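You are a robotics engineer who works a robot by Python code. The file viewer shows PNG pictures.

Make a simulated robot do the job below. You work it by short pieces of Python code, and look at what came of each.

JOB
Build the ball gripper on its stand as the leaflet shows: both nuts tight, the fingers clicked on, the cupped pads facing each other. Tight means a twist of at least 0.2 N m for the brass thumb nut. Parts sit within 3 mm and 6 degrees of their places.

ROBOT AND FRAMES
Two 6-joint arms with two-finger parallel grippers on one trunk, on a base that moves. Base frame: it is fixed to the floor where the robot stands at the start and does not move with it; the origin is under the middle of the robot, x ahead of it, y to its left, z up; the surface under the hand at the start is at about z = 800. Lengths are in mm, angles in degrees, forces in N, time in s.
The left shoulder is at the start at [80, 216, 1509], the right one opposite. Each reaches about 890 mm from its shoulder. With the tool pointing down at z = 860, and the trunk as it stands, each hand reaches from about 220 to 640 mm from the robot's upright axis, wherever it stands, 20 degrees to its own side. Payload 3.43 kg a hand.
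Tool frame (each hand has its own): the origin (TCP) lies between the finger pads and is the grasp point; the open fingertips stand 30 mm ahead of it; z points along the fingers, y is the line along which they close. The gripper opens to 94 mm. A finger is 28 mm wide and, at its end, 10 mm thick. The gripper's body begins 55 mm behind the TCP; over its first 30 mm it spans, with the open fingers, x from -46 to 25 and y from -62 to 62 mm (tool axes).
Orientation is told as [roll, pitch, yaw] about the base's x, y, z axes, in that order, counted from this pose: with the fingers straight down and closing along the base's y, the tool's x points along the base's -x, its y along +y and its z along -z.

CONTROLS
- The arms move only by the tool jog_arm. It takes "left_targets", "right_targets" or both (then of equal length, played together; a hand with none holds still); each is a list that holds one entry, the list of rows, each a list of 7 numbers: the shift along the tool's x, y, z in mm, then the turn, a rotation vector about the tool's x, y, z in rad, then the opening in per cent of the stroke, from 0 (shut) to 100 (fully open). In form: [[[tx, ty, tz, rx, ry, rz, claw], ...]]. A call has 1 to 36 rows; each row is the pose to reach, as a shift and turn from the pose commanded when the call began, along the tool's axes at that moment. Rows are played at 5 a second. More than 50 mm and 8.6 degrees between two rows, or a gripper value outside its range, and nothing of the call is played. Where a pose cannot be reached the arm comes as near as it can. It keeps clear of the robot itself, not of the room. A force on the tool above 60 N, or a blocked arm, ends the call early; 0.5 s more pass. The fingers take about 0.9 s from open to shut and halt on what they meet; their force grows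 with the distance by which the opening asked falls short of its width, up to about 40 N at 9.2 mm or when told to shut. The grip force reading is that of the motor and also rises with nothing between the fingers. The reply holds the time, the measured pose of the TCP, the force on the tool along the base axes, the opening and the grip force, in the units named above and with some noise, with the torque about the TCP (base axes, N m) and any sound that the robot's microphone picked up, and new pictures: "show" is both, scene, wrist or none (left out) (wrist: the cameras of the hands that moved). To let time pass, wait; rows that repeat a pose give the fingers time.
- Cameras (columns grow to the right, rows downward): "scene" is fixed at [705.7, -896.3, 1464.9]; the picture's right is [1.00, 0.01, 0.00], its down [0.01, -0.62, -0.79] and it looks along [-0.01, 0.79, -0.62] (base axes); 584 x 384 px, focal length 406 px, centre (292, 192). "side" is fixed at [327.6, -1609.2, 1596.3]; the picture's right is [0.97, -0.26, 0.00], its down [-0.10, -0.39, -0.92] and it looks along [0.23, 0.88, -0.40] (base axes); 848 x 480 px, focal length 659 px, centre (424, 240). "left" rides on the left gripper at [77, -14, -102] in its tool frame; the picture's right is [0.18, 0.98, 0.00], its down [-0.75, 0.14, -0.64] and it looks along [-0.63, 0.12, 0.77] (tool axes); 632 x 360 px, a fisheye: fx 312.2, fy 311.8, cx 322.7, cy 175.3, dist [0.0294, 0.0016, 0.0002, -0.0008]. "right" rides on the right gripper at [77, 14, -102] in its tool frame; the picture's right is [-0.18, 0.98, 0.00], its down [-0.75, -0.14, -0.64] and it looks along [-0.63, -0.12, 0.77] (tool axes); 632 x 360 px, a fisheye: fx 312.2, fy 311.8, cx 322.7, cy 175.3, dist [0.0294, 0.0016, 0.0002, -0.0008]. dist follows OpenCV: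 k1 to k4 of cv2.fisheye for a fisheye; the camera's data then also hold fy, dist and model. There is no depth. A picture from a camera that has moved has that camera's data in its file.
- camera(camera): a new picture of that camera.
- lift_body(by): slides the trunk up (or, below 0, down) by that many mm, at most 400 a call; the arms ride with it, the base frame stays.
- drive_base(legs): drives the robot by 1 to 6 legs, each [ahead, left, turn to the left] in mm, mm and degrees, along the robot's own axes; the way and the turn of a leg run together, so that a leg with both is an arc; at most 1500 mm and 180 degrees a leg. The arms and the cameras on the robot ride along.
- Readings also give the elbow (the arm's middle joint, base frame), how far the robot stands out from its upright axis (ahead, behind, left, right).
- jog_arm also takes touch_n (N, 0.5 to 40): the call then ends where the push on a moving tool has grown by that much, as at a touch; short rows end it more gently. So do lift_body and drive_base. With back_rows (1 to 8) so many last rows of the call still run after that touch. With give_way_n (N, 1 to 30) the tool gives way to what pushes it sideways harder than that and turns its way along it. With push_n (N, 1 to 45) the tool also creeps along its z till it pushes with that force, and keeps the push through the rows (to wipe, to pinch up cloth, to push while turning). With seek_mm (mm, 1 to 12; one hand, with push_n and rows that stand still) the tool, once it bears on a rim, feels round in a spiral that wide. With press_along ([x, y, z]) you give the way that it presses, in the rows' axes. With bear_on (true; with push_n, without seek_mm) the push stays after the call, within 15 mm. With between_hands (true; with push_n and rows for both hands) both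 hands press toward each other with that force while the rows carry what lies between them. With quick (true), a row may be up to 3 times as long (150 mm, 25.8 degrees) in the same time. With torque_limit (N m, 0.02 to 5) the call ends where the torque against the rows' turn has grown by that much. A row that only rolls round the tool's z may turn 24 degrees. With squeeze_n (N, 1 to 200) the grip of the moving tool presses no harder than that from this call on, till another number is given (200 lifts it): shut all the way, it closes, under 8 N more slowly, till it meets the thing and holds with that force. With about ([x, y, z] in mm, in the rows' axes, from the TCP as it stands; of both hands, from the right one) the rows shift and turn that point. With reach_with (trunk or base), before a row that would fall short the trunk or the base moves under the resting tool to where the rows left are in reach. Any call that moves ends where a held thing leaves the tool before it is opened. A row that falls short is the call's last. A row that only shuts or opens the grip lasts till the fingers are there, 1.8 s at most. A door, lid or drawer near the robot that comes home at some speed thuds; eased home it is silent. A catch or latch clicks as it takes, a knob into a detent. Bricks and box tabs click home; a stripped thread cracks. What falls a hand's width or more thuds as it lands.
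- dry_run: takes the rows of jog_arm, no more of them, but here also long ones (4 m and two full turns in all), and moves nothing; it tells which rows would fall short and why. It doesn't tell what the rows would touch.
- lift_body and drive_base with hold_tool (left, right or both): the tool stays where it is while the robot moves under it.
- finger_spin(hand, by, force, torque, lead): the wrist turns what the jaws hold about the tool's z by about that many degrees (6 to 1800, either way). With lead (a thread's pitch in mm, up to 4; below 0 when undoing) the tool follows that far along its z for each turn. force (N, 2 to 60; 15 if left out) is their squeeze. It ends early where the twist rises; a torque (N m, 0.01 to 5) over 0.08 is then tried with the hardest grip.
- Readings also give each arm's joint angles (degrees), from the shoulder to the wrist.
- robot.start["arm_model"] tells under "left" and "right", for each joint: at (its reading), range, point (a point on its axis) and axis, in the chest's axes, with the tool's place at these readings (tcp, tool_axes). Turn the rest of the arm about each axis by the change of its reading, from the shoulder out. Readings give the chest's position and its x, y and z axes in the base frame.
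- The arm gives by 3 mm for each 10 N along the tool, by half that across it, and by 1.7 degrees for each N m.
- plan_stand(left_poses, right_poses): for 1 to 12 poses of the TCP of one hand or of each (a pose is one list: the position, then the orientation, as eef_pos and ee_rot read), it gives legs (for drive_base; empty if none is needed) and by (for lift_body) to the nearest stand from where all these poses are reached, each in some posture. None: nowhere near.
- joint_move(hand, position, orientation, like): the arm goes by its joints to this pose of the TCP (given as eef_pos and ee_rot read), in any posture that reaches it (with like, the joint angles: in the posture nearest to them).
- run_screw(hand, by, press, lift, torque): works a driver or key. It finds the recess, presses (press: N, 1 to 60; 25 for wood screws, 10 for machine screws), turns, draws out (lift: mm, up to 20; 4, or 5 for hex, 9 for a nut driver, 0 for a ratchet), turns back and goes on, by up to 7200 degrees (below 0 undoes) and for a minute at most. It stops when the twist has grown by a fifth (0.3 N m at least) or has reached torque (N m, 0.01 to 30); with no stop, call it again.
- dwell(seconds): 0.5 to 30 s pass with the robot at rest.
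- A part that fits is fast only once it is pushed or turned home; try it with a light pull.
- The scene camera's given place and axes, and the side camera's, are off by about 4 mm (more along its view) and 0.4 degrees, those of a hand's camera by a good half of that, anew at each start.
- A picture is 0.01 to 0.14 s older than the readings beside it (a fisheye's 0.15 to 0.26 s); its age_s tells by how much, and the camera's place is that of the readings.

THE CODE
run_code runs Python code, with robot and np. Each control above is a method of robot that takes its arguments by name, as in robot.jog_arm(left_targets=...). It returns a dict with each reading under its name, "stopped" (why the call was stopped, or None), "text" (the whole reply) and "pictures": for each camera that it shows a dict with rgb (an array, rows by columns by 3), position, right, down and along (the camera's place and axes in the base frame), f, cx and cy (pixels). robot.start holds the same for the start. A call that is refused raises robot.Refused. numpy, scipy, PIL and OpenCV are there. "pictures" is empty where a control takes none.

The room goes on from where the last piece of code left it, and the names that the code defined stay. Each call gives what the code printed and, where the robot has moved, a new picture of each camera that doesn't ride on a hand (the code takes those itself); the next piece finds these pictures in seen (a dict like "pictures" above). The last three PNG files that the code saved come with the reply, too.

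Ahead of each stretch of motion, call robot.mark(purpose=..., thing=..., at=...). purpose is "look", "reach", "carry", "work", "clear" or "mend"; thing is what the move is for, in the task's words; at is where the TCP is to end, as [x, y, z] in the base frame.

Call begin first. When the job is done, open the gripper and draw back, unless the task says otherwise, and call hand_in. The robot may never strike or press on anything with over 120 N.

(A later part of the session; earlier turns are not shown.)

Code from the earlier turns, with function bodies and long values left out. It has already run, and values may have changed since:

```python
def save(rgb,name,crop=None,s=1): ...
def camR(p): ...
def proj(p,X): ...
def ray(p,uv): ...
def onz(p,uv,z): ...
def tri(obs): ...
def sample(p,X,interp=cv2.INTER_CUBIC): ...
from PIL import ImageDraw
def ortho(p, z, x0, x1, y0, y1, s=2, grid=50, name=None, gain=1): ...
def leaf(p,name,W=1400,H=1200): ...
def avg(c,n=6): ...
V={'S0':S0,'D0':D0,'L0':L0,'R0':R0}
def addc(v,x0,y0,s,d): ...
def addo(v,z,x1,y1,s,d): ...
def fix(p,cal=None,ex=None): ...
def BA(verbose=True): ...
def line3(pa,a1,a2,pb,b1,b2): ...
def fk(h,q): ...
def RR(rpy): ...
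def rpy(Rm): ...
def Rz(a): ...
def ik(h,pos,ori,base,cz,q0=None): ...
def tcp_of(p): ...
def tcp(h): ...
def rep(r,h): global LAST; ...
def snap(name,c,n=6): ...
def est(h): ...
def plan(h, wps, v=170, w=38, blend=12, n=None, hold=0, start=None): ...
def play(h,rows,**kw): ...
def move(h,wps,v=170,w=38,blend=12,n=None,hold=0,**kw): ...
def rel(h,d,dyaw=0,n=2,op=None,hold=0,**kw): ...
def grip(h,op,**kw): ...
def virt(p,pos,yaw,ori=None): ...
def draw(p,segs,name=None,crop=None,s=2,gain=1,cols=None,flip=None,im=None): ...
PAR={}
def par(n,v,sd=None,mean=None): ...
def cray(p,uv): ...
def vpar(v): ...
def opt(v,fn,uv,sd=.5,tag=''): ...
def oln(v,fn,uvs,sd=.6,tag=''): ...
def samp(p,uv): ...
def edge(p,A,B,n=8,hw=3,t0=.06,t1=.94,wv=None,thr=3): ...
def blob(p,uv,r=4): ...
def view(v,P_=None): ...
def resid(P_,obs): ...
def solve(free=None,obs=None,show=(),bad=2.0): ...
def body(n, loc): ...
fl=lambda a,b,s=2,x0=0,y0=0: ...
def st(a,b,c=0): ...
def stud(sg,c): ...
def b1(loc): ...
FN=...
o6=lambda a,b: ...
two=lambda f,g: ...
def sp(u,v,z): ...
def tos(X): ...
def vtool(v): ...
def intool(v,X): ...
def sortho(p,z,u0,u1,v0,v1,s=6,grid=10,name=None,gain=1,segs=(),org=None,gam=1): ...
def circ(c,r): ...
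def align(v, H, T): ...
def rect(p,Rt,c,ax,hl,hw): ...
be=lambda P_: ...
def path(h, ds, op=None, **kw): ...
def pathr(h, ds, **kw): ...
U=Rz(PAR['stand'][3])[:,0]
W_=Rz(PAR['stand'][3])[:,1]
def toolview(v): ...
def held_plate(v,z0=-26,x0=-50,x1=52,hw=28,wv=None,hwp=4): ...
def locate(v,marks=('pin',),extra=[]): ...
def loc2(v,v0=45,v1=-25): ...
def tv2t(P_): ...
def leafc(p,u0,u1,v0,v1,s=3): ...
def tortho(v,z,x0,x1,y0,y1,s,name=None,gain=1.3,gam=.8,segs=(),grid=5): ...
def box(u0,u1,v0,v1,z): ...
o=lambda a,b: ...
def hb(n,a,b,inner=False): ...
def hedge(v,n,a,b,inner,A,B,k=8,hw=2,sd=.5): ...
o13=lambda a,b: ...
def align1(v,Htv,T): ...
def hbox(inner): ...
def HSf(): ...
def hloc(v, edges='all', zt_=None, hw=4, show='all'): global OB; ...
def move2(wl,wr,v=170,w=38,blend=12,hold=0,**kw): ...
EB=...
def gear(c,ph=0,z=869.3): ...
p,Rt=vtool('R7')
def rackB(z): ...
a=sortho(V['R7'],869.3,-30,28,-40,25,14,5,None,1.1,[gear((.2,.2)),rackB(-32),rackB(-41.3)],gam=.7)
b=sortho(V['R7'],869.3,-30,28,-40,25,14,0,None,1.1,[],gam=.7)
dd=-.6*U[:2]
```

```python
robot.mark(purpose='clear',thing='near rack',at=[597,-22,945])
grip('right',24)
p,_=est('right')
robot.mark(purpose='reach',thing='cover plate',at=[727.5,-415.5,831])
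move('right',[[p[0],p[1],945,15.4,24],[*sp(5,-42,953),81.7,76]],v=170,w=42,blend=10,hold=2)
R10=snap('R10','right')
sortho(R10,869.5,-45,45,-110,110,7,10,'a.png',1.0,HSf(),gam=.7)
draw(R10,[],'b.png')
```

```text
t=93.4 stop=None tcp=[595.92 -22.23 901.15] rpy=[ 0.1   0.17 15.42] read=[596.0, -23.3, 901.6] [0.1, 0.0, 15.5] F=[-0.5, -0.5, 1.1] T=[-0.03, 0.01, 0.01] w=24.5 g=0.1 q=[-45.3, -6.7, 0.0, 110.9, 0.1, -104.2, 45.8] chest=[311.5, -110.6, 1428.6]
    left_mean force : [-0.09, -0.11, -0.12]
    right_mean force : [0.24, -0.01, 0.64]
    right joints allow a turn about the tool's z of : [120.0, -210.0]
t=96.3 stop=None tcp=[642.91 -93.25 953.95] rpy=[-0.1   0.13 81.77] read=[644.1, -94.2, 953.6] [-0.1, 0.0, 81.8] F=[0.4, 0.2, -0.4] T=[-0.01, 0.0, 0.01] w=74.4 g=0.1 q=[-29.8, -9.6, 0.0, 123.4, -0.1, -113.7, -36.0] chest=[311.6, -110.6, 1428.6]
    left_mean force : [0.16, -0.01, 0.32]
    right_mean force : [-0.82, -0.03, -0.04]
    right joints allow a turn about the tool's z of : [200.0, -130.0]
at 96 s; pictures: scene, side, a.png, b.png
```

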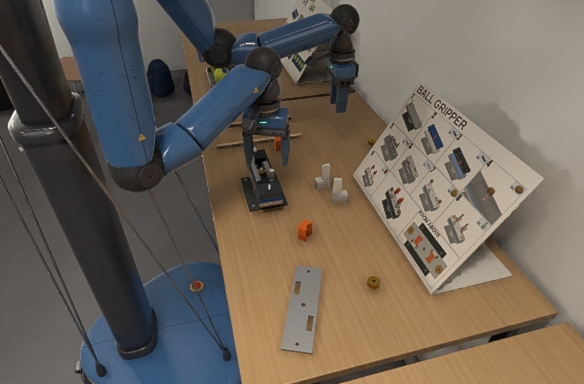

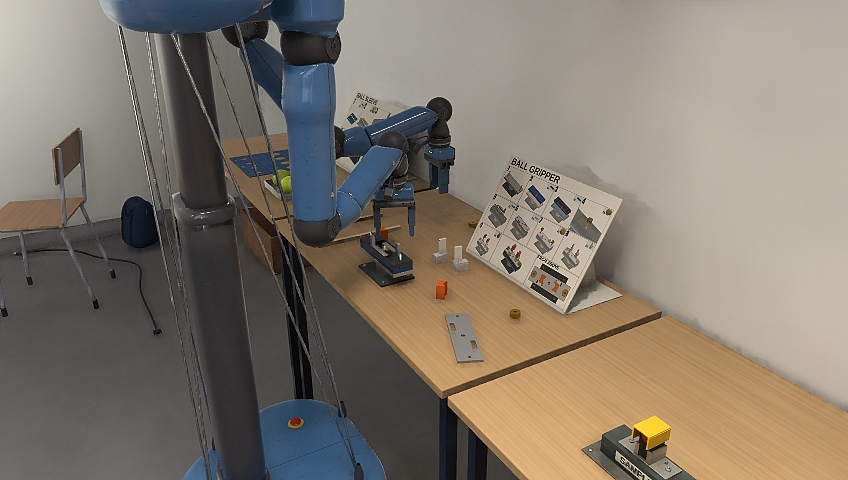

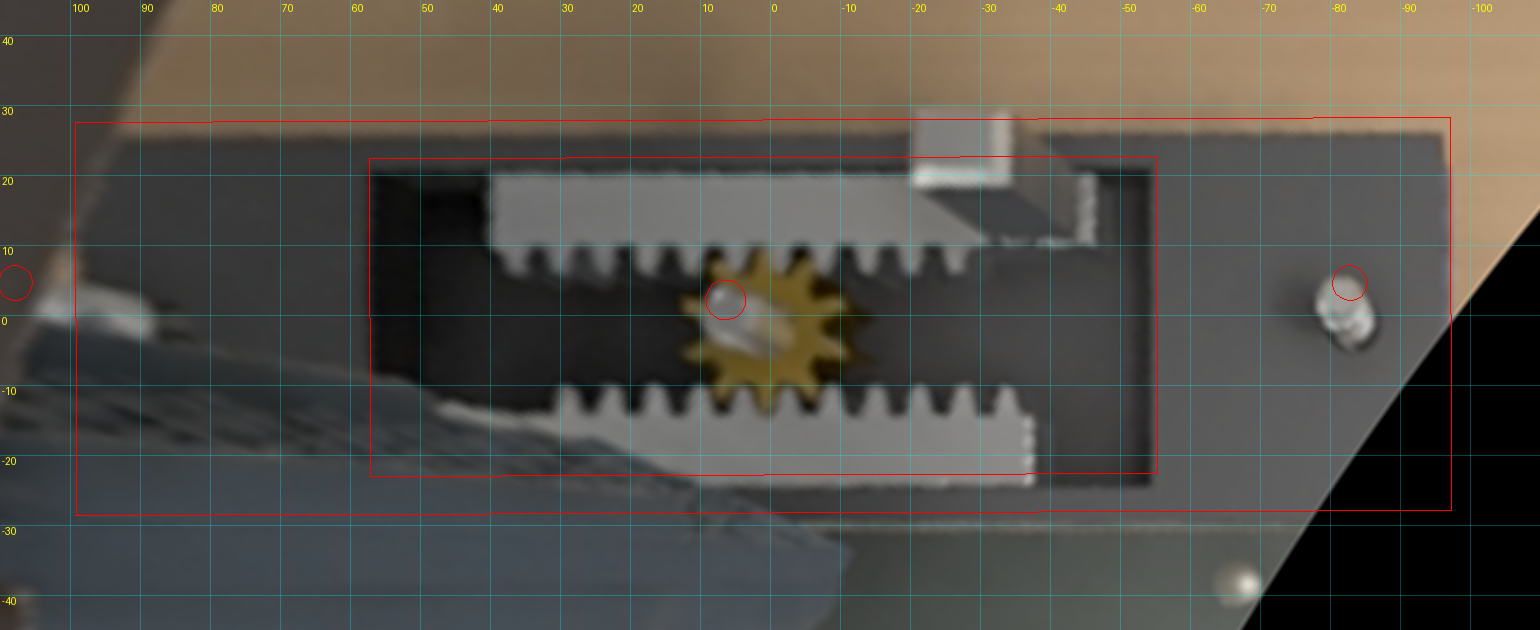

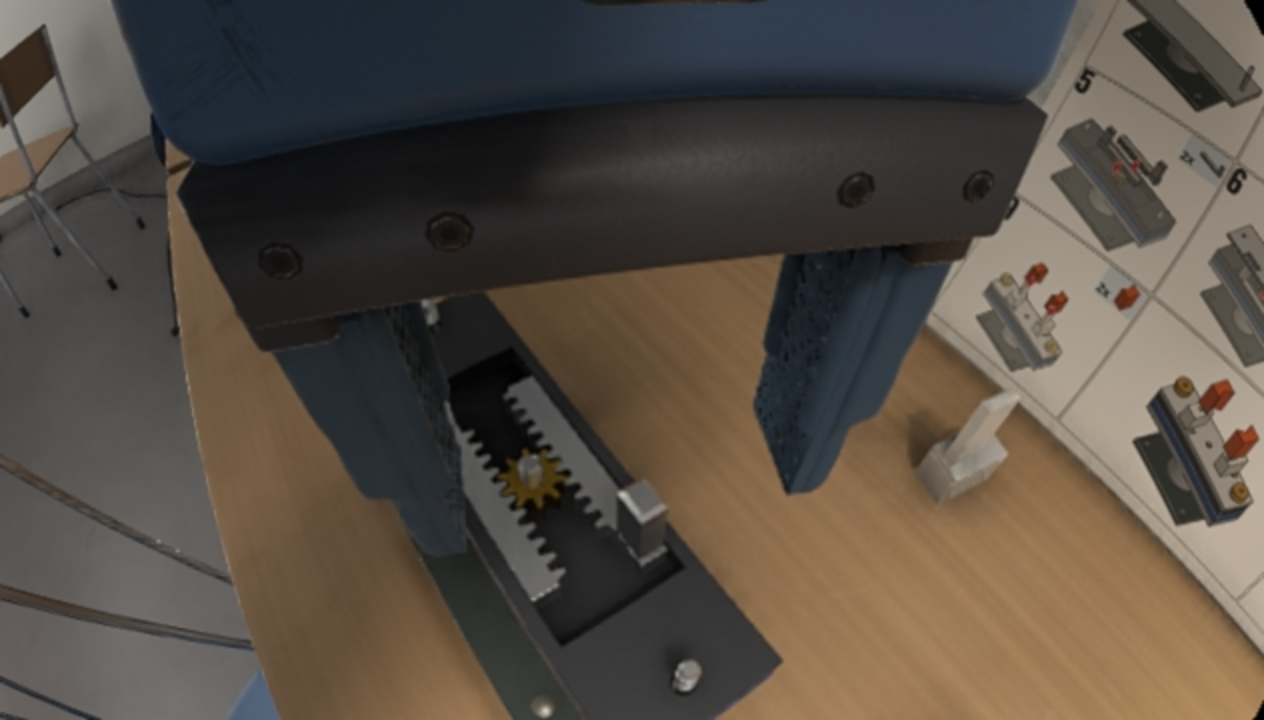

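```python
o=lambda a,b,z=869.5:sp(45-b/7,110-a/7,z)
opt('R10',stud(-1,1),proj(R10,o(1339,296)),.6,'Rt'); opt('R10',FN['sNR'],proj(R10,o(1240,584)),.7,'sNR')
opt('R8',stud(1,1),proj(V['R8'],o(138,214)),.5,'Lt'); opt('R9',stud(1,1),proj(V['R9'],o(132,203)),.5,'Lt')
opt('L25',stud(-1,1),proj(V['L25'],o(1399,251)),.5,'Rt'); opt('L26',stud(-1,1),proj(V['L26'],o(1402,238)),.5,'Rt')
opt('L25',FN['pint'],proj(V['L25'],o(746,285)),.5,'pint'); opt('L26',FN['pint'],proj(V['L26'],o(737,277)),.5,'pint')
EL=[(0,(1,1),(1,-1),.02,.22),(0,(1,1),(1,-1),.85,.98),(0,(1,1),(-1,1),.55,.95),(0,(1,-1),(-1,-1),.05,.95),(1,(-1,1),(-1,-1),.05,.95),(1,(1,1),(-1,1),.1,.9)]
hloc('L25',EL); hloc('L26',EL)
hloc('R10',[(0,(1,1),(1,-1),.08,.55),(0,(1,1),(1,-1),.75,.98),(0,(1,-1),(-1,-1),.05,.4),(1,(-1,1),(-1,-1),.87,.98),(1,(1,1),(-1,1),.1,.6),(1,(1,-1),(-1,-1),.1,.9)],hw=5)
solve(show=('stand','sdim','cal_left','cal_right','v_R10','hous2','pock','pint','cover0','nA','nB'))
move('right',[[690,-290,935,81.7,76],[727.5,-415.5,872,81.7,76]],v=200,blend=35,hold=2)
R11=snap('R11','right')
sortho(R11,805,-45,45,-110,110,7,5,'a.png',1.0,org=[727.5,-415.5,-8.3])
```

```text
v_L25 [ 0.51  0.09  0.12 -0.01  0.02 -0.05] +- [0.22 0.19 0.18 0.07 0.06 0.05]
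v_L26 [ 0.28 -0.93  0.42  0.04  0.01 -0.02] +- [0.21 0.18 0.16 0.07 0.06 0.04]
  off L26 Rt [-1.2  0.  -0.4]
v_R10 [-1.7   0.5   0.03 -0.04 -0.04 -0.03] +- [0.24 0.26 0.29 0.06 0.06 0.06]
  off R10 Rt [-0.5 -1.3 -0.7]
  off R10 sNR [ 0.9 -1.2 -0.8]
  off R10 E0(1, -1)(-1, -1) [ 0.4 -0.9 -1.  -0.9 -1. ]
cal_left [-0.37  1.06  0.41 -0.1  -0.   -0.15] +- [0.35 0.66 0.75 0.08 0.07 0.06]
cal_right [ 0.54  0.47  4.49  0.05 -0.05  0.15] +- [0.44 0.68 0.76 0.09 0.08 0.06]
stand [626.08 -54.94 843.76  15.41] +- [0.25 0.26 0.93 0.08]
sdim [27.63 97.63 45.36] +- [0.12 0.3  0.49]
cover0 [ 726.88 -414.53  805.     81.66] +- [0.59 0.58 1.08 0.21]
nA [949.79 187.81 814.88] +- [0.72 0.49 1.15]
nB [ 870.77 -363.45  815.93] +- [0.65 0.78 1.16]
hous2 [625.48 -54.87 870.24  15.54] +- [0.26 0.26 0.92 0.07]
pock [22.66 56.06] +- [0.07 0.07]
pint [626.2  -54.88 878.92] +- [0.26 0.29 0.94]
v_R10 [-0.77  0.08 -0.44 -0.02 -0.01  0.  ] +- [0.38 0.37 0.37 0.06 0.06 0.06]
  off D0 hR [-0.5 -0.8 -0.1]
  off R10 E0(1, -1)(-1, -1) [ 0.7 -0.7 -0.8 -0.7 -0.8]
t=99.2 stop=None tcp=[ 726.52 -415.75  872.02] rpy=[-0.08 -0.   81.68] read=[728.6, -417.5, 870.6] [-0.1, 0.0, 81.7] F=[0.0, 0.1, 0.1] T=[-0.03, 0.01, 0.01] w=74.4 g=0.0 q=[39.3, -8.1, 0.0, 106.8, 0.1, -98.6, -105.1] chest=[311.6, -110.6, 1428.6]
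    left_mean force : [0.08, -0.06, -0.1]
    right_mean force : [-0.27, -0.55, -0.3]
    right joints allow a turn about the tool's z of : [270.0, -60.0]
at 99 s; pictures: scene, side, a.png
```

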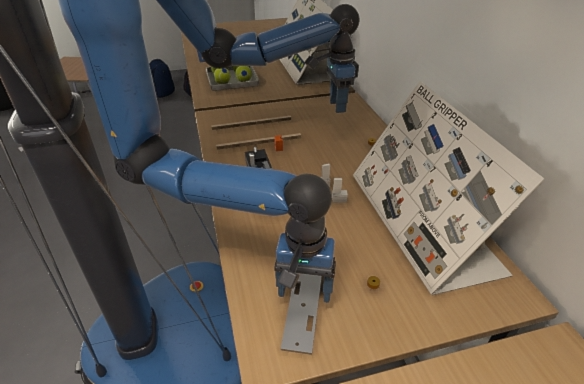

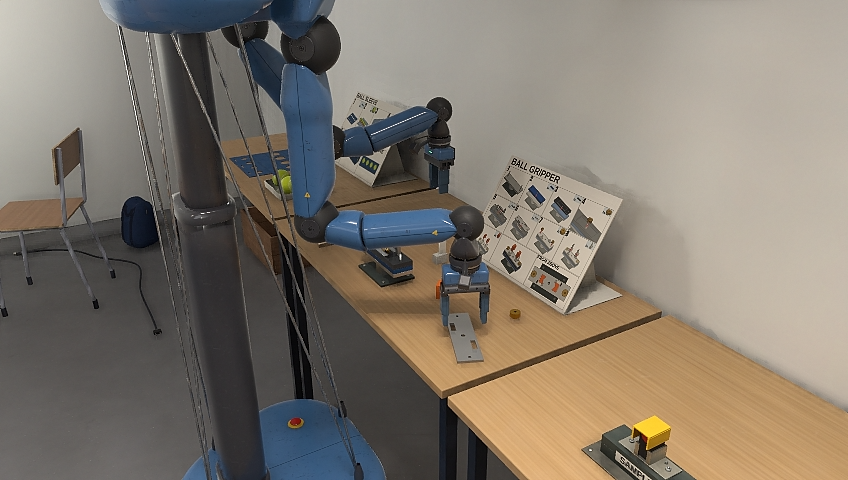

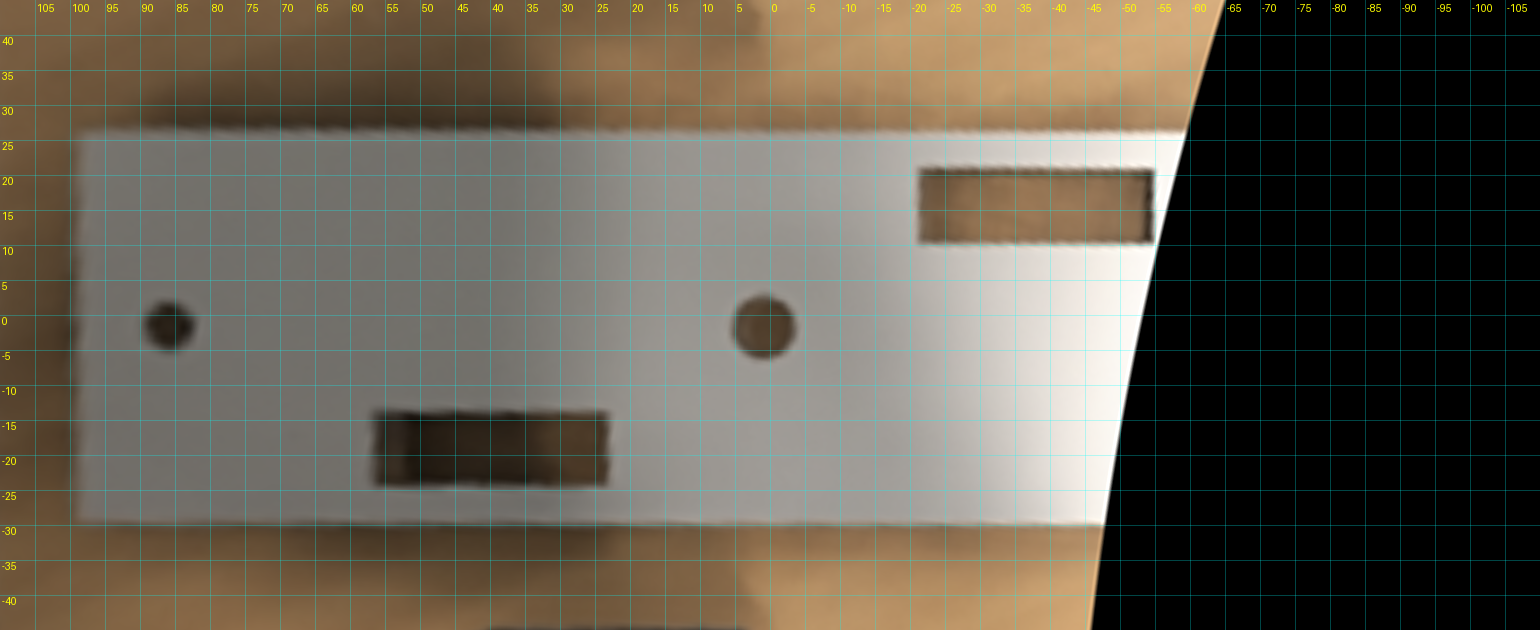

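```python
opt('R11',FN['cM'],proj(R11,np.array([727.5,-415.5,805])+Rz(-8.3)@[-1.75,.95,0]),.3,'cM'); opt('R11',FN['cL'],proj(R11,np.array([727.5,-415.5,805])+Rz(-8.3)@[-1.6,85.9,0]),.3,'cL')
p,_=est('right')
move('right',[[p[0]-.6,p[1]+1.45,834,81.6,68]],v=80)
r=path('right',[[0,0,-k,0] for k in (1.2,2.2,3.0)],touch_n=4)
grip('right',0)
R12=snap('R12','right')
x=held_plate('R12',z0=-26,x0=-48,x1=55)
tortho('R12',x[1],-65,70,-45,45,9,'a.png',gain=1,gam=1)
```

```text
t=100.6 stop=None tcp=[ 726.59 -414.76  834.95] rpy=[-0.11  0.05 81.66] read=[726.8, -415.3, 833.2] [-0.1, 0.0, 81.7] F=[-0.6, 1.0, 0.8] T=[-0.06, -0.01, -0.04] w=68.3 g=0.1 q=[39.1, -8.2, 0.0, 100.2, 0.0, -92.0, -104.8] chest=[311.6, -110.7, 1428.6]
    right joints allow a turn about the tool's z of : [270.0, -60.0]
t=101.7 stop=None tcp=[ 726.59 -414.97  831.02] rpy=[-0.14  0.08 81.78] read=[728.0, -415.2, 830.4] [-0.1, 0.0, 81.8] F=[0.5, -0.1, 0.7] T=[0.01, -0.02, 0.01] w=68.3 g=0.1 q=[39.0, -8.1, 0.0, 99.6, 0.0, -91.4, -104.7] chest=[311.6, -110.6, 1428.6]
    right joints allow a turn about the tool's z of : [270.0, -60.0]
t=103.6 stop=None tcp=[ 726.1  -415.01  831.22] rpy=[-0.03  0.06 81.78] read=[727.6, -415.2, 830.5] [0.0, 0.0, 81.8] F=[0.2, -0.2, 0.1] T=[-0.01, 0.03, -0.01] w=55.6 g=39.7 q=[39.0, -8.1, 0.0, 99.6, 0.0, -91.6, -104.8] chest=[311.7, -110.8, 1428.6]
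    left_mean force : [0.0, -0.08, -0.07]
    right_mean force : [0.0, 0.13, 0.13]
    right joints allow a turn about the tool's z of : [270.0, -60.0]
R12 y,z,yaw,far-end-up [ -0.3  -26.21  -0.03   0.39] 60 0.08
at 104 s; pictures: scene, side, a.png
```

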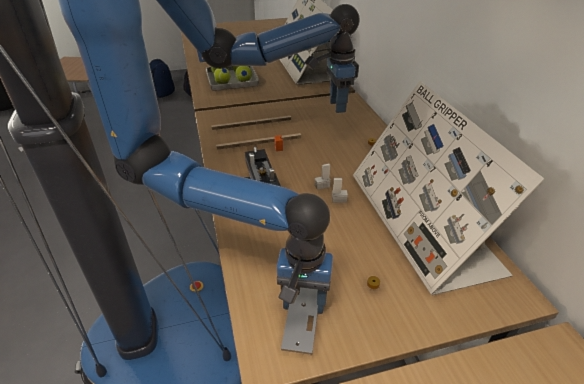

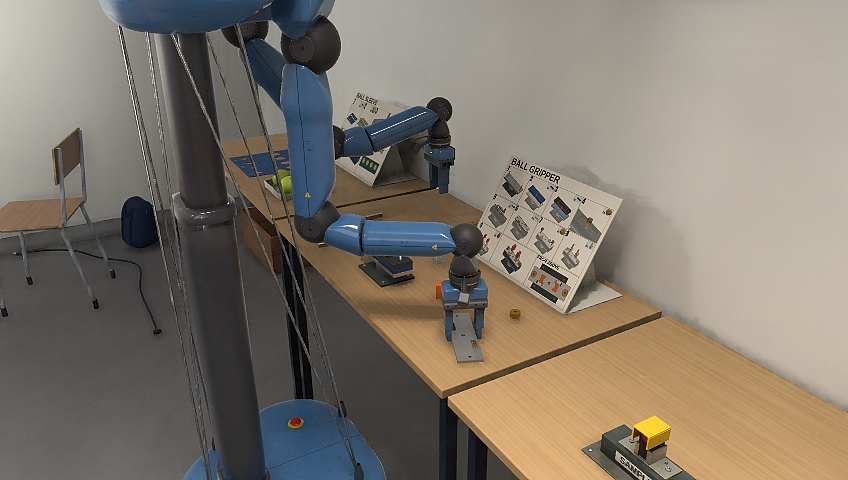

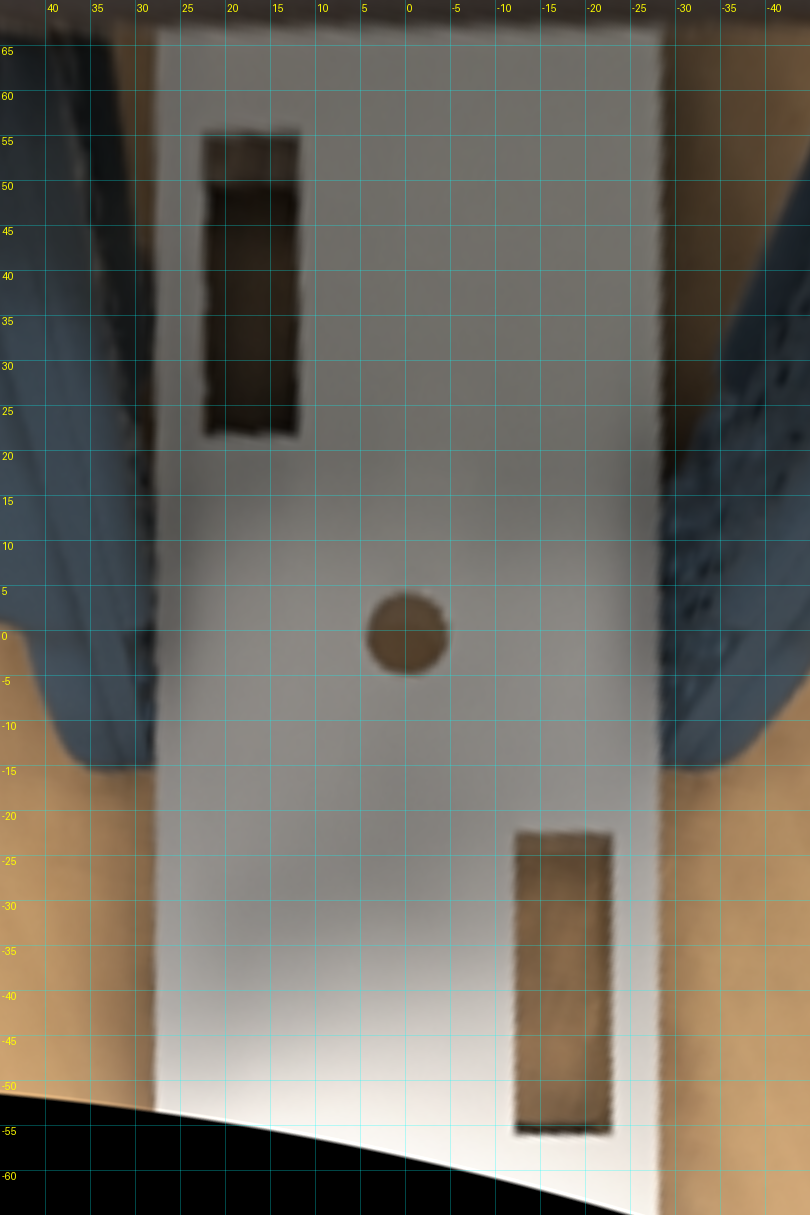

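```python
robot.mark(purpose='carry',thing='cover plate',at=list(map(float,sp(0,0.4,903))))
move('right',[[724,-410,880,82,0],[685,-260,945,97,0],[*sp(0,-25,950),105.2,0],[*sp(-.2,.4,945),105.4,0],[*sp(-.2,.4,934),105.4,0]],v=180,blend=14,hold=2)
R13=snap('R13','right')
x=held_plate('R13',z0=-26,x0=-48,x1=55)
def post(sg,z,c=0): return box(sg*17.3-5+c,sg*17.3+5-c,-sg*39.4-6+c,-sg*39.4+6-c,z)
sortho(R13,897,-50,45,-80,80,9,5,'a.png',1.0,[post(1,897,1.5),post(-1,897,1.5),be(PAR)],gam=.8)
draw(R13,[be(PAR),circ(PAR['sNR'],4)],'b.png')
```

```text
t=107.1 stop=None tcp=[625.35 -53.51 935.8 ] rpy=[ -0.21   0.04 105.31] read=[626.7, -55.5, 935.2] [-0.1, -0.1, 105.3] F=[-0.4, -0.5, -1.5] T=[0.0, 0.02, -0.01] w=55.6 g=39.9 q=[-37.4, -7.6, 0.0, 117.9, -0.1, -110.2, -52.0] chest=[311.8, -110.6, 1428.6]
    left_mean force : [0.17, -0.2, -0.53]
    right_mean force : [0.17, -0.19, -1.71]
    right joints allow a turn about the tool's z of : [220.0, -120.0]
R13 y,z,yaw,far-end-up [ -0.2  -26.11   0.13   0.68] 59 0.15
at 107 s; pictures: scene, side, a.png, b.png
```

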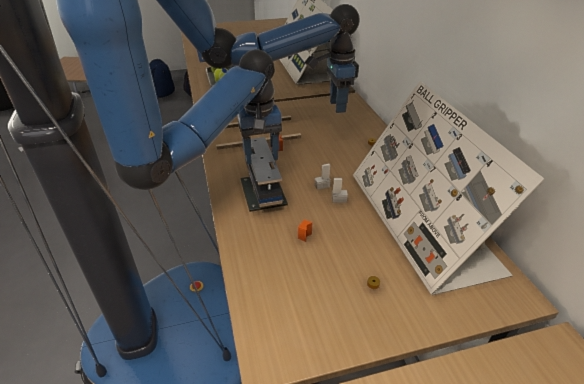

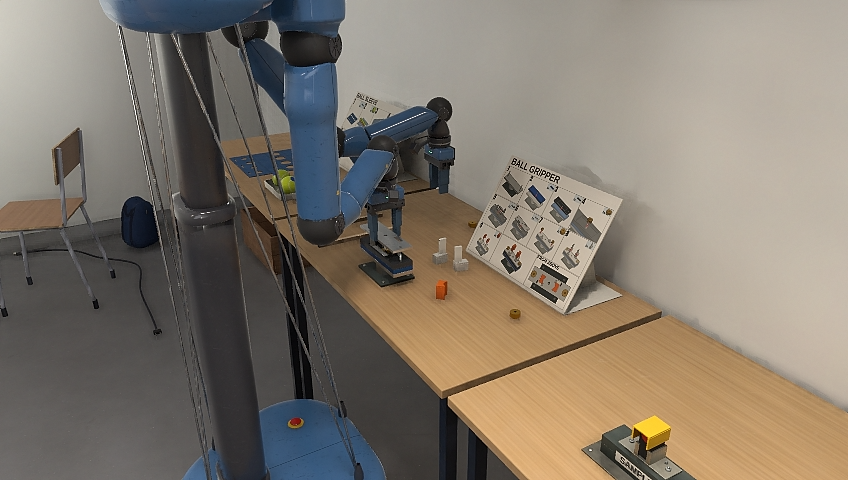

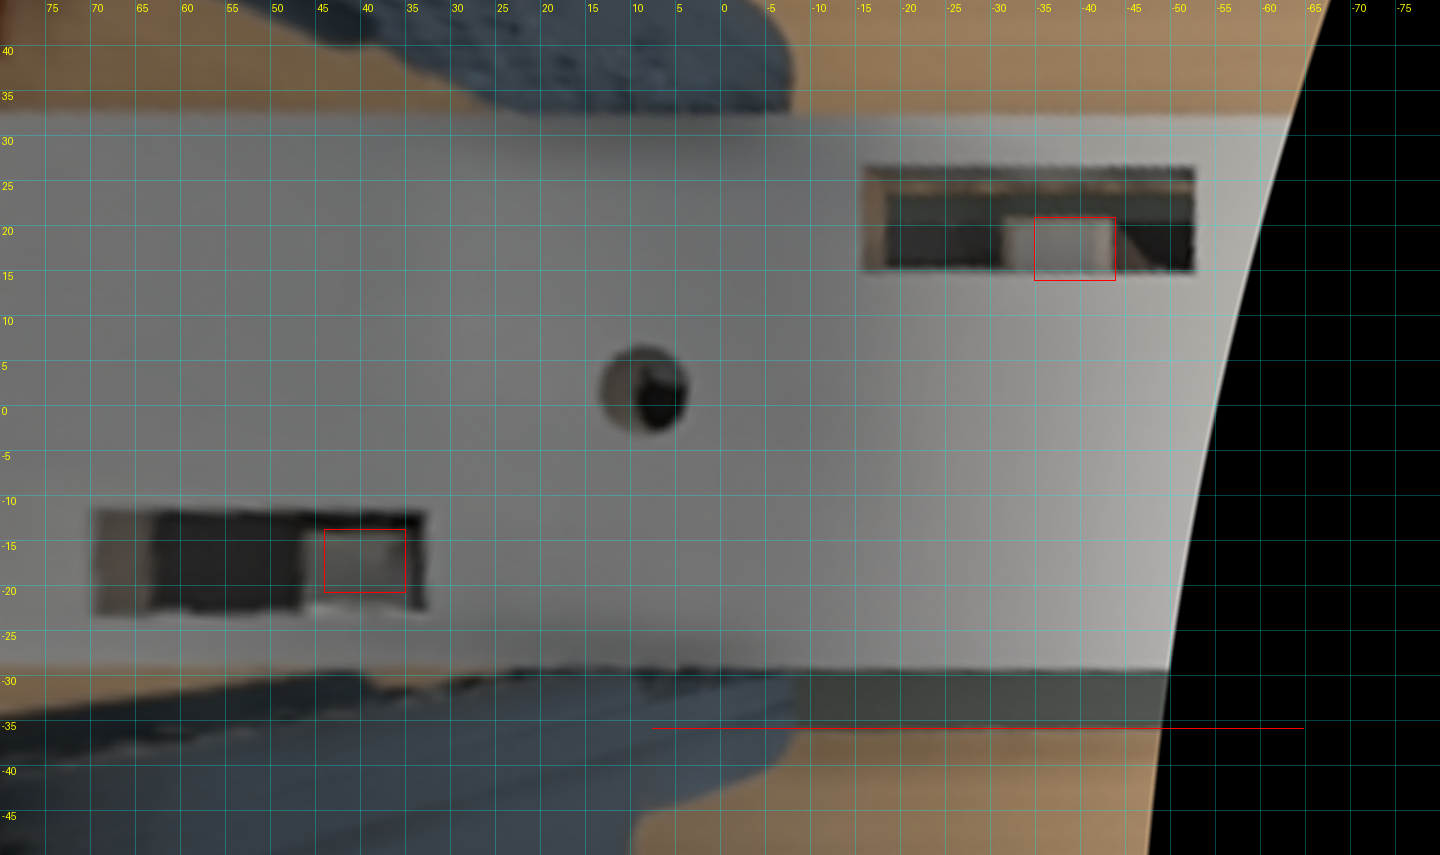

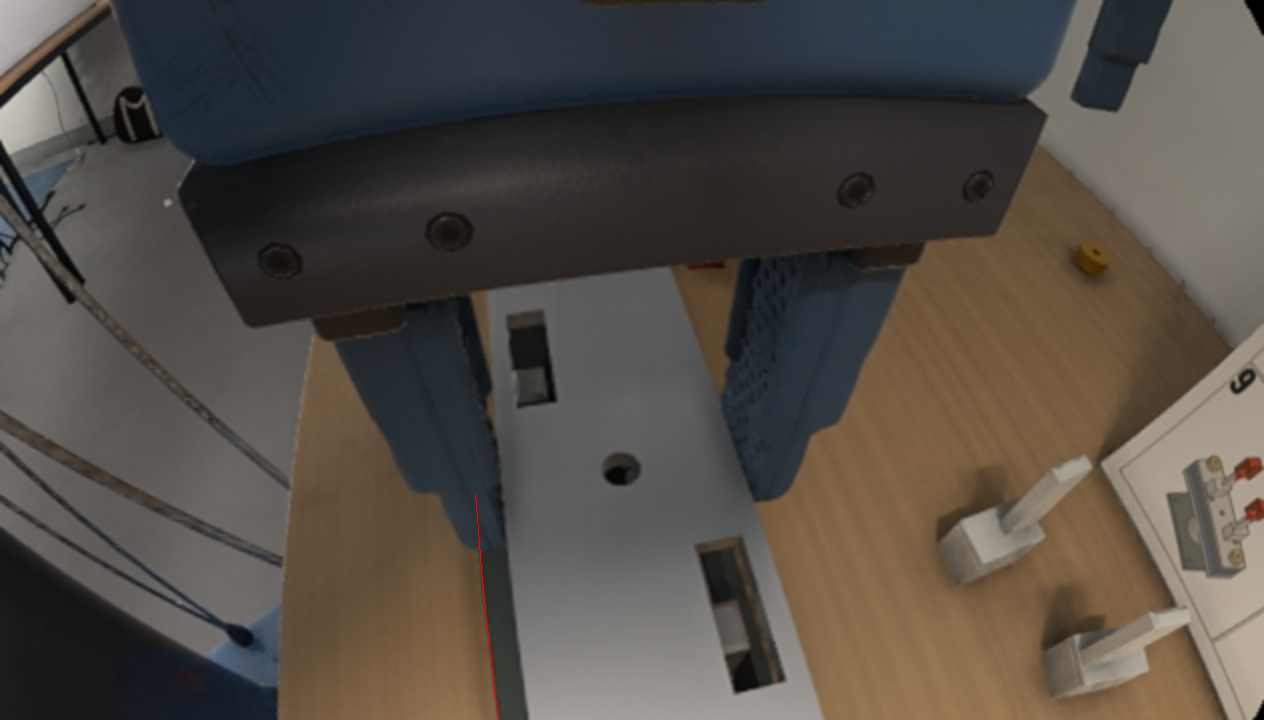

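```python
dd=-.3*U[:2]-.15*W_[:2]
r=path('right',[[*dd,-k,0.0] for k in [2,4.5,7,9.5,12,14.5,17.5,21,24.5,27.5,30,32,33.5,35,36.5,38,39.5]],touch_n=5)
R14=snap('R14','right')
x=held_plate('R14',z0=-26,x0=-48,x1=55)
sortho(R14,878.9,-50,45,-80,80,9,5,'a.png',1.0,[circ(PAR['pint'],2.7),be(PAR)],gam=.8)
```

```text
t=109.3 stop=stopped in row 8 (right hand): the force on the tool changed by as much as was asked; the commanded pose now lies on the row's line, as far along as the tool got tcp=[625.62 -54.45 920.49] rpy=[ -0.17   0.11 105.3 ] read=[626.4, -55.6, 919.7] [-0.1, -0.1, 105.4] F=[-0.4, 0.1, -1.1] T=[0.01, 0.0, 0.01] w=55.6 g=40.5 q=[-37.4, -8.0, 0.0, 115.6, -0.1, -107.5, -51.9] chest=[311.7, -110.5, 1428.6]
    right joints allow a turn about the tool's z of : [220.0, -120.0]
    stopped in row 8 (right hand) : the force on the tool changed by as much as was asked; the commanded pose now lies on the row's line, as far along as the tool got
R14 y,z,yaw,far-end-up [ -0.21 -26.1    0.13   0.66] 59 0.12
at 109 s; pictures: scene, side, a.png
```

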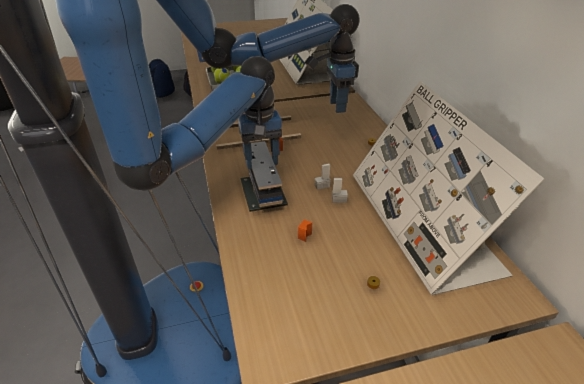

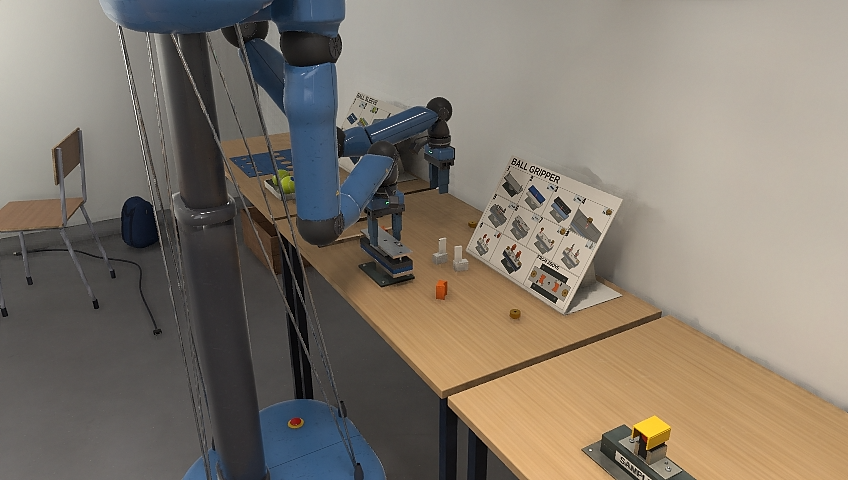

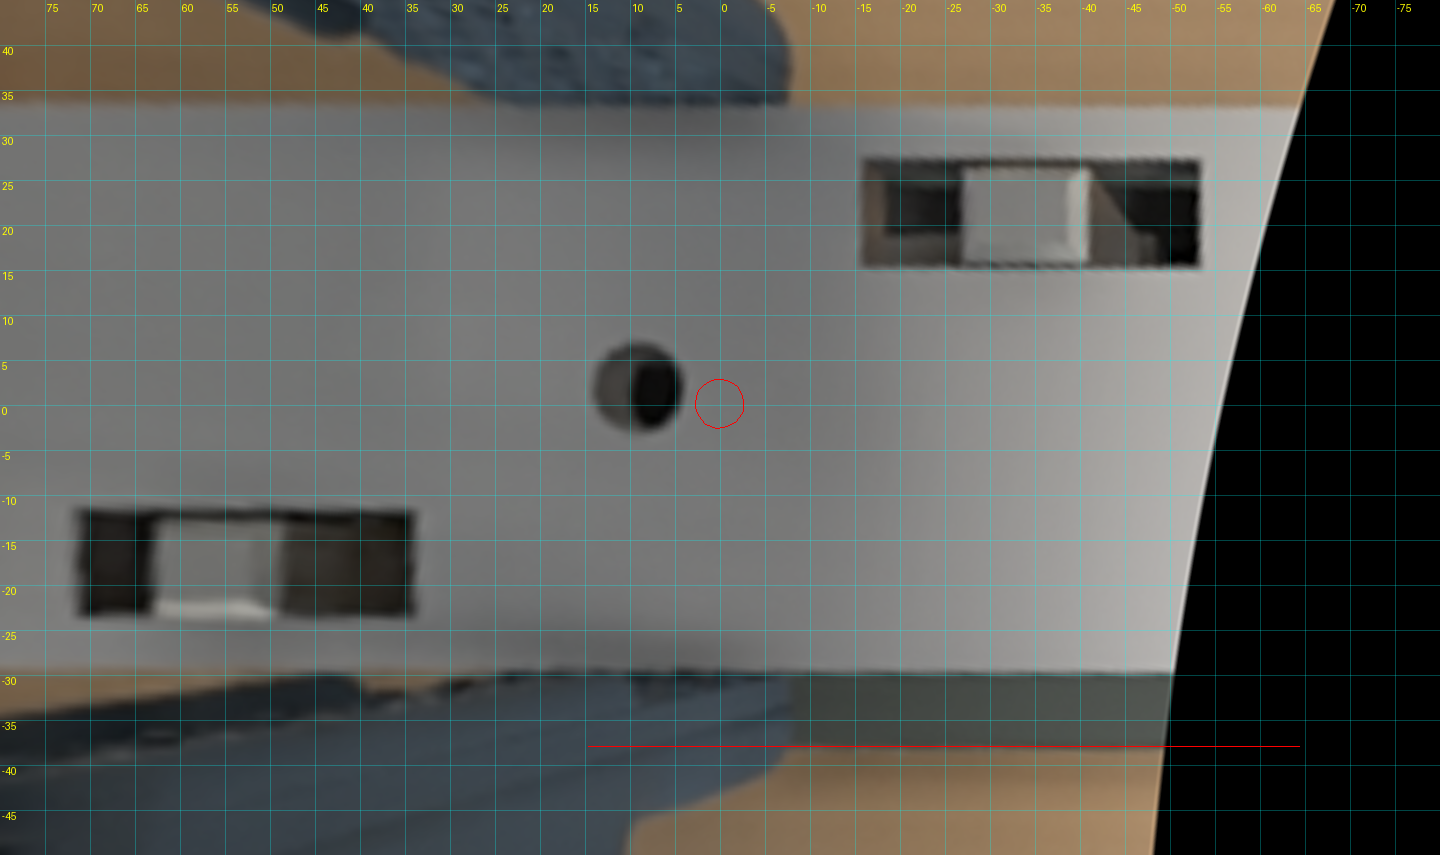

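```python
def crop3(v,X,r=45,s=7,segs=(),gain=1.2):
    p=V[v]; uv=proj(p,X); H,Wd=p['rgb'].shape[:2]
    if p['cam'] in('left','right'): uv=np.array([Wd,H])-uv
    x0,y0=int(uv[0]-r),int(uv[1]-r); im=draw(p,segs,None,(x0,y0,x0+2*r,y0+2*r),s,gain); ImageDraw.Draw(im).text((3,3),f'{v} {x0},{y0}',fill=(255,255,0)); return np.array(im),(x0,y0)
def sheet(vs,X,name,r=45,s=7,segs=(),nc=3):
    ims=[crop3(v,X,r,s,segs) for v in vs]; print({v:i[1] for v,i in zip(vs,ims)}); ims=[i[0] for i in ims]
    while len(ims)%nc: ims.append(0*ims[0])
    save(np.vstack([np.hstack(ims[i:i+nc]) for i in range(0,len(ims),nc)]),name)
sheet(['L12','L16','L19','L23','R13','R14'],[785,-22,832],'a.png',50,5)
sheet(['L16','L18','L19','R10','R13','R14'],[825,-78,832],'b.png',50,5)
```

```text
{'L12': (105, 158), 'L16': (68, 175), 'L19': (418, 166), 'L23': (449, 151), 'R13': (459, 207), 'R14': (468, 196)}
{'L16': (84, 115), 'L18': (75, 102), 'L19': (492, 143), 'R10': (435, 164), 'R13': (512, 268), 'R14': (524, 260)}
at 109 s; pictures: a.png, b.png
```

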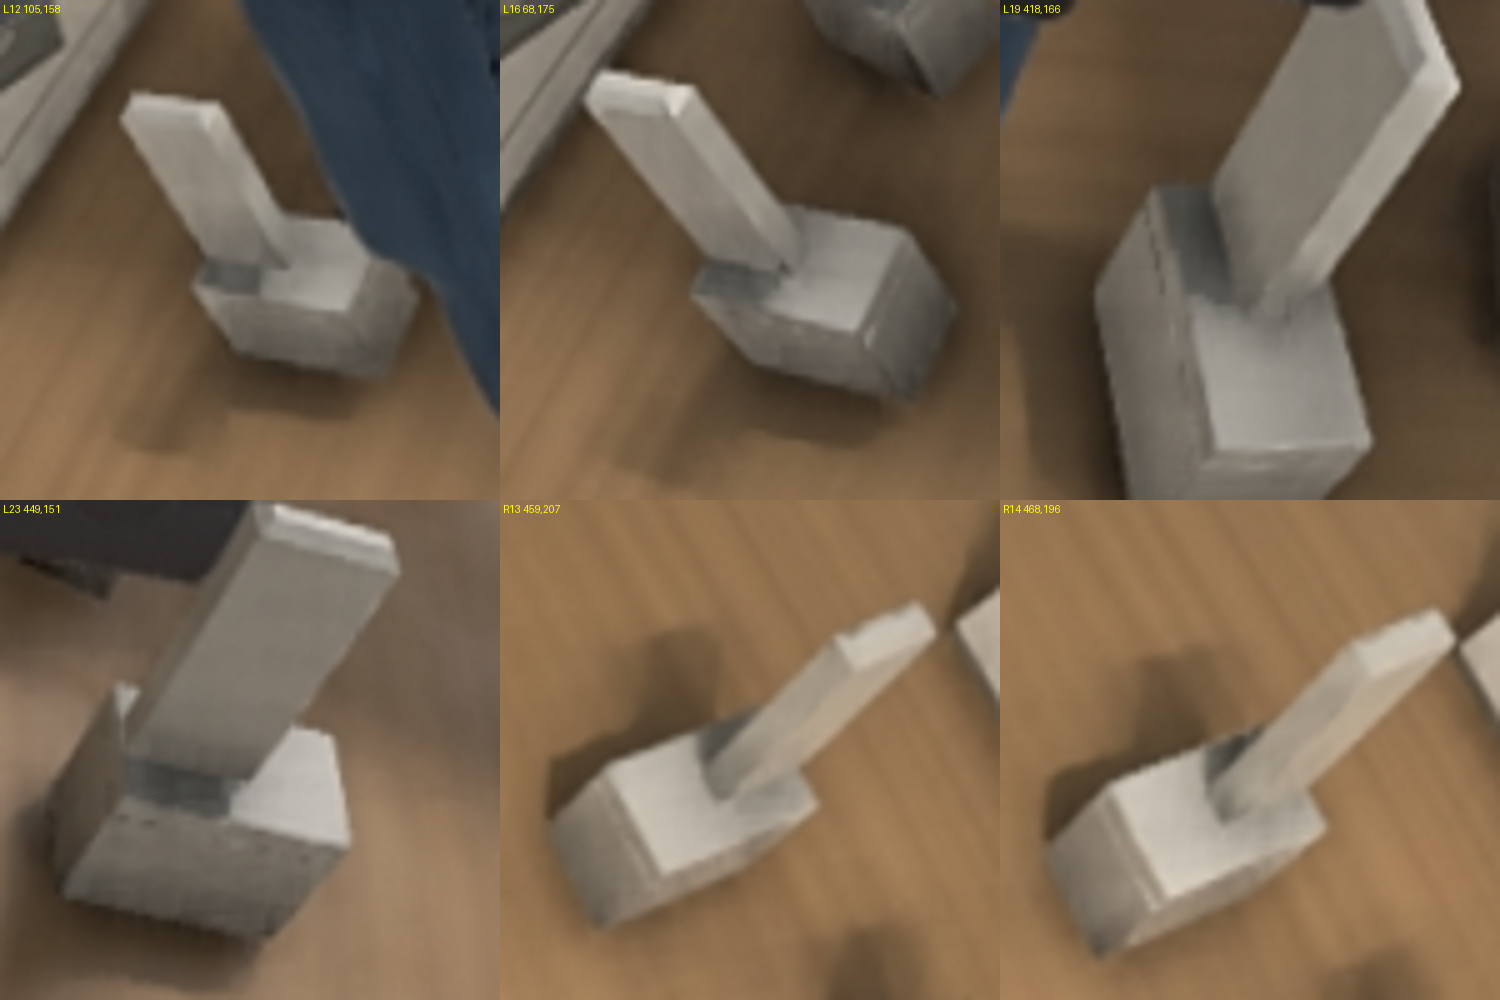

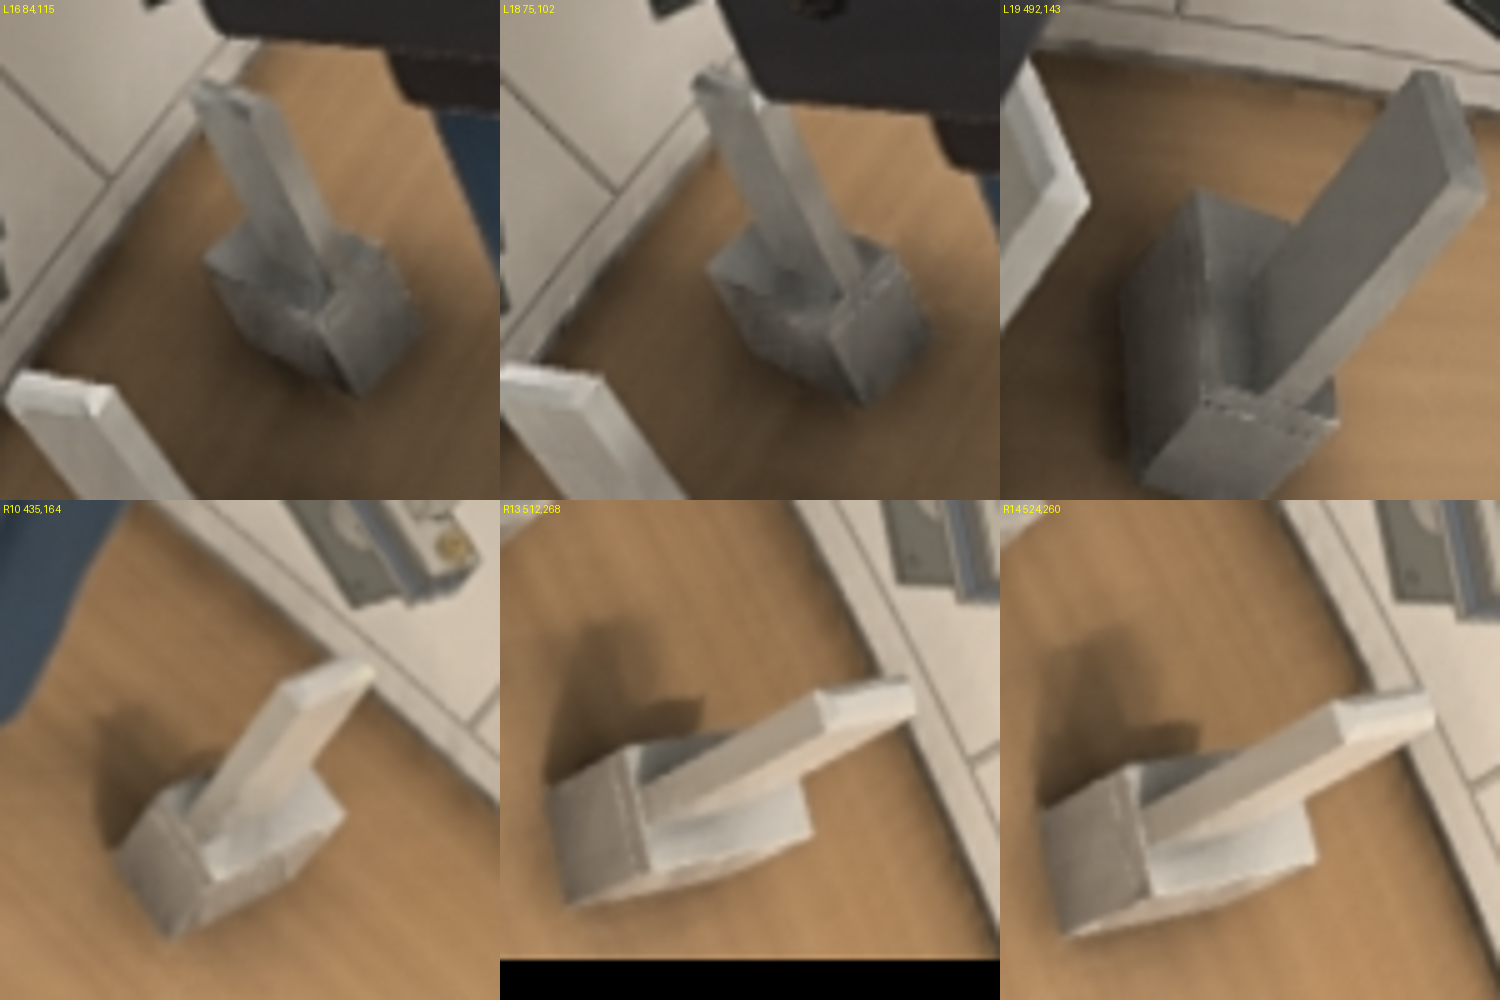

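```python
par('f1',[785,-22,799.5,20]); par('f2',[825,-78,799.5,178]); par('fd',[19,11,28,-4,18,4,72])
def fc(n,sx,sy,k):
    def f(P_):
        a,b,h,x0,x1,t,H=P_['fd']; l=[sx*a,sy*b,h*k] if k<2 else [x1 if sx>0 else x0,sy*t,H]
        return P_[n][:3]+Rz(P_[n][3])@l
    return f
D={('f1','L12',105,158):{(1,1,1):(192,289),(-1,1,1):(349,311),(-1,1,0):(379,379),(-1,-1,0):(418,293),(1,1,0):(237,353),(1,1,2):(120,120),(-1,-1,2):(220,105)},
('f1','L16',68,175):{(1,1,1):(191,293),(-1,1,1):(357,333),(-1,-1,1):(403,230),(-1,1,0):(408,401),(-1,-1,0):(456,307),(1,1,2):(83,100),(-1,-1,2):(194,88)},
('f1','L19',418,166):{(1,1,1):(153,187),(-1,1,1):(214,453),(-1,-1,1):(372,440),(1,1,0):(95,295),(-1,-1,2):(461,88)},
('f1','L23',449,151):{(1,-1,1):(117,183),(-1,1,1):(350,341),(-1,-1,1):(332,236),(1,1,0):(63,392),(-1,1,0):(265,440),(-1,1,2):(400,75)},
('f1','R13',459,207):{(-1,1,1):(108,266),(-1,-1,1):(165,374),(1,-1,1):(318,304),(-1,-1,0):(98,430),(-1,1,0):(49,324),(1,-1,2):(437,132)},
('f1','R14',468,196):{(-1,1,1):(110,284),(-1,-1,1):(168,397),(1,-1,1):(327,327),(-1,-1,0):(98,458),(-1,1,0):(47,349),(1,-1,2):(456,139)},
('f2','L16',84,115):{(-1,-1,1):(203,260),(1,-1,0):(360,398),(1,1,0):(424,323)},
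('f2','L18',75,102):{(-1,-1,1):(204,267),(1,-1,1):(326,322),(1,-1,0):(363,408),(1,1,0):(431,329)},
('f2','L19',492,143):{(-1,-1,1):(199,189),(1,-1,1):(206,391),(1,1,1):(340,420),(1,-1,0):(141,485),(1,1,2):(487,196),(-1,-1,2):(413,74)},
('f2','R10',435,164):{(1,1,1):(217,382),(1,-1,1):(160,296),(-1,1,1):(347,314),(1,1,0):(171,440),(1,-1,0):(113,356),(-1,1,2):(377,176)},
('f2','R13',512,268):{(1,1,1):(151,372),(1,-1,1):(129,245),(-1,1,1):(314,334),(1,1,0):(68,405),(1,-1,0):(47,288),(-1,1,2):(415,213)},
('f2','R14',524,260):{(1,1,1):(152,397),(1,-1,1):(130,264),(-1,1,1):(319,361),(1,1,0):(62,437),(1,-1,0):(41,311),(-1,1,2):(435,221)}}
for (n,v,x0,y0),dct in D.items():
    for k,ab in dct.items(): opt(v,fc(n,*k),fl(*ab,5,x0,y0),.6,f'{n}{k}')
for v in('R13','R14'): oln(v,be,edge(V[v],sp(-50,-30,806),sp(-50,22,806),8,3),.4,'base')
solve(show=('stand','sdim','cal_left','cal_right','v_R13','v_R14','hous2','pint','f1','f2','fd','nA','nB'))
x=held_plate('R14',z0=-26,x0=-48,x1=55)
tortho('R14',x[1],-15,15,-15,15,20,'a.png',gain=1,gam=1)
p,Rt=vtool('R14'); print(tos(p),rpy(Rt))
```

```text
cal_left [-0.24  0.93  0.29 -0.07 -0.05 -0.13] +- [0.32 0.64 0.73 0.07 0.07 0.05]
cal_right [ 0.54  0.27  4.    0.09 -0.08  0.17] +- [0.37 0.66 0.74 0.08 0.07 0.06]
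stand [625.82 -54.88 843.68  15.37] +- [0.23 0.22 0.92 0.08]
sdim [27.64 97.7  45.41] +- [0.12 0.29 0.48]
nA [949.26 187.76 814.89] +- [0.67 0.47 1.14]
nB [ 870.15 -363.69  815.88] +- [0.57 0.71 1.14]
hous2 [625.12 -54.87 870.33  15.51] +- [0.23 0.22 0.91 0.07]
pint [625.94 -54.74 878.74] +- [0.24 0.25 0.93]
f1 [783.37 -26.78 800.12  18.41] +- [0.37 0.29 1.02 0.31]
f2 [824.54 -85.21 800.42 181.11] +- [0.49 0.33 1.04 0.43]
fd [18.1  10.31 23.54 -1.82 17.74  3.05 67.17] +- [0.11 0.09 0.26 0.25 0.38 0.18 0.31]
v_R13 [-0.3  -1.22 -1.37  0.08 -0.08  0.07] +- [0.38 0.39 0.37 0.06 0.06 0.07]
v_R14 [-0.25  0.28  0.08 -0.02  0.01 -0.03] +- [0.37 0.39 0.36 0.07 0.06 0.07]
  off D0 hR [-0.5 -0.8 -0.1]
  off L22 pint [ 0.7 -1.3 -0.2]
  off R10 E0(1, -1)(-1, -1) [ 0.7 -0.7 -0.8 -0.7 -0.8]
  off L23 f1(-1, 1, 1) [-0.2 -1.7 -0.4]
  off L23 f1(-1, 1, 0) [-1.4  0.5 -0.9]
  off L19 f2(1, -1, 1) [-2.1  0.8 -1.7]
  off L19 f2(1, -1, 0) [1.  0.8 0.9]
R14 y,z,yaw,far-end-up [ -0.17 -25.88   0.1    0.62] 59 0.15
[  0.21115198   0.71365627 920.63307945] [ -0.18623957   0.09796601 105.3337909 ]
at 109 s; pictures: a.png
```

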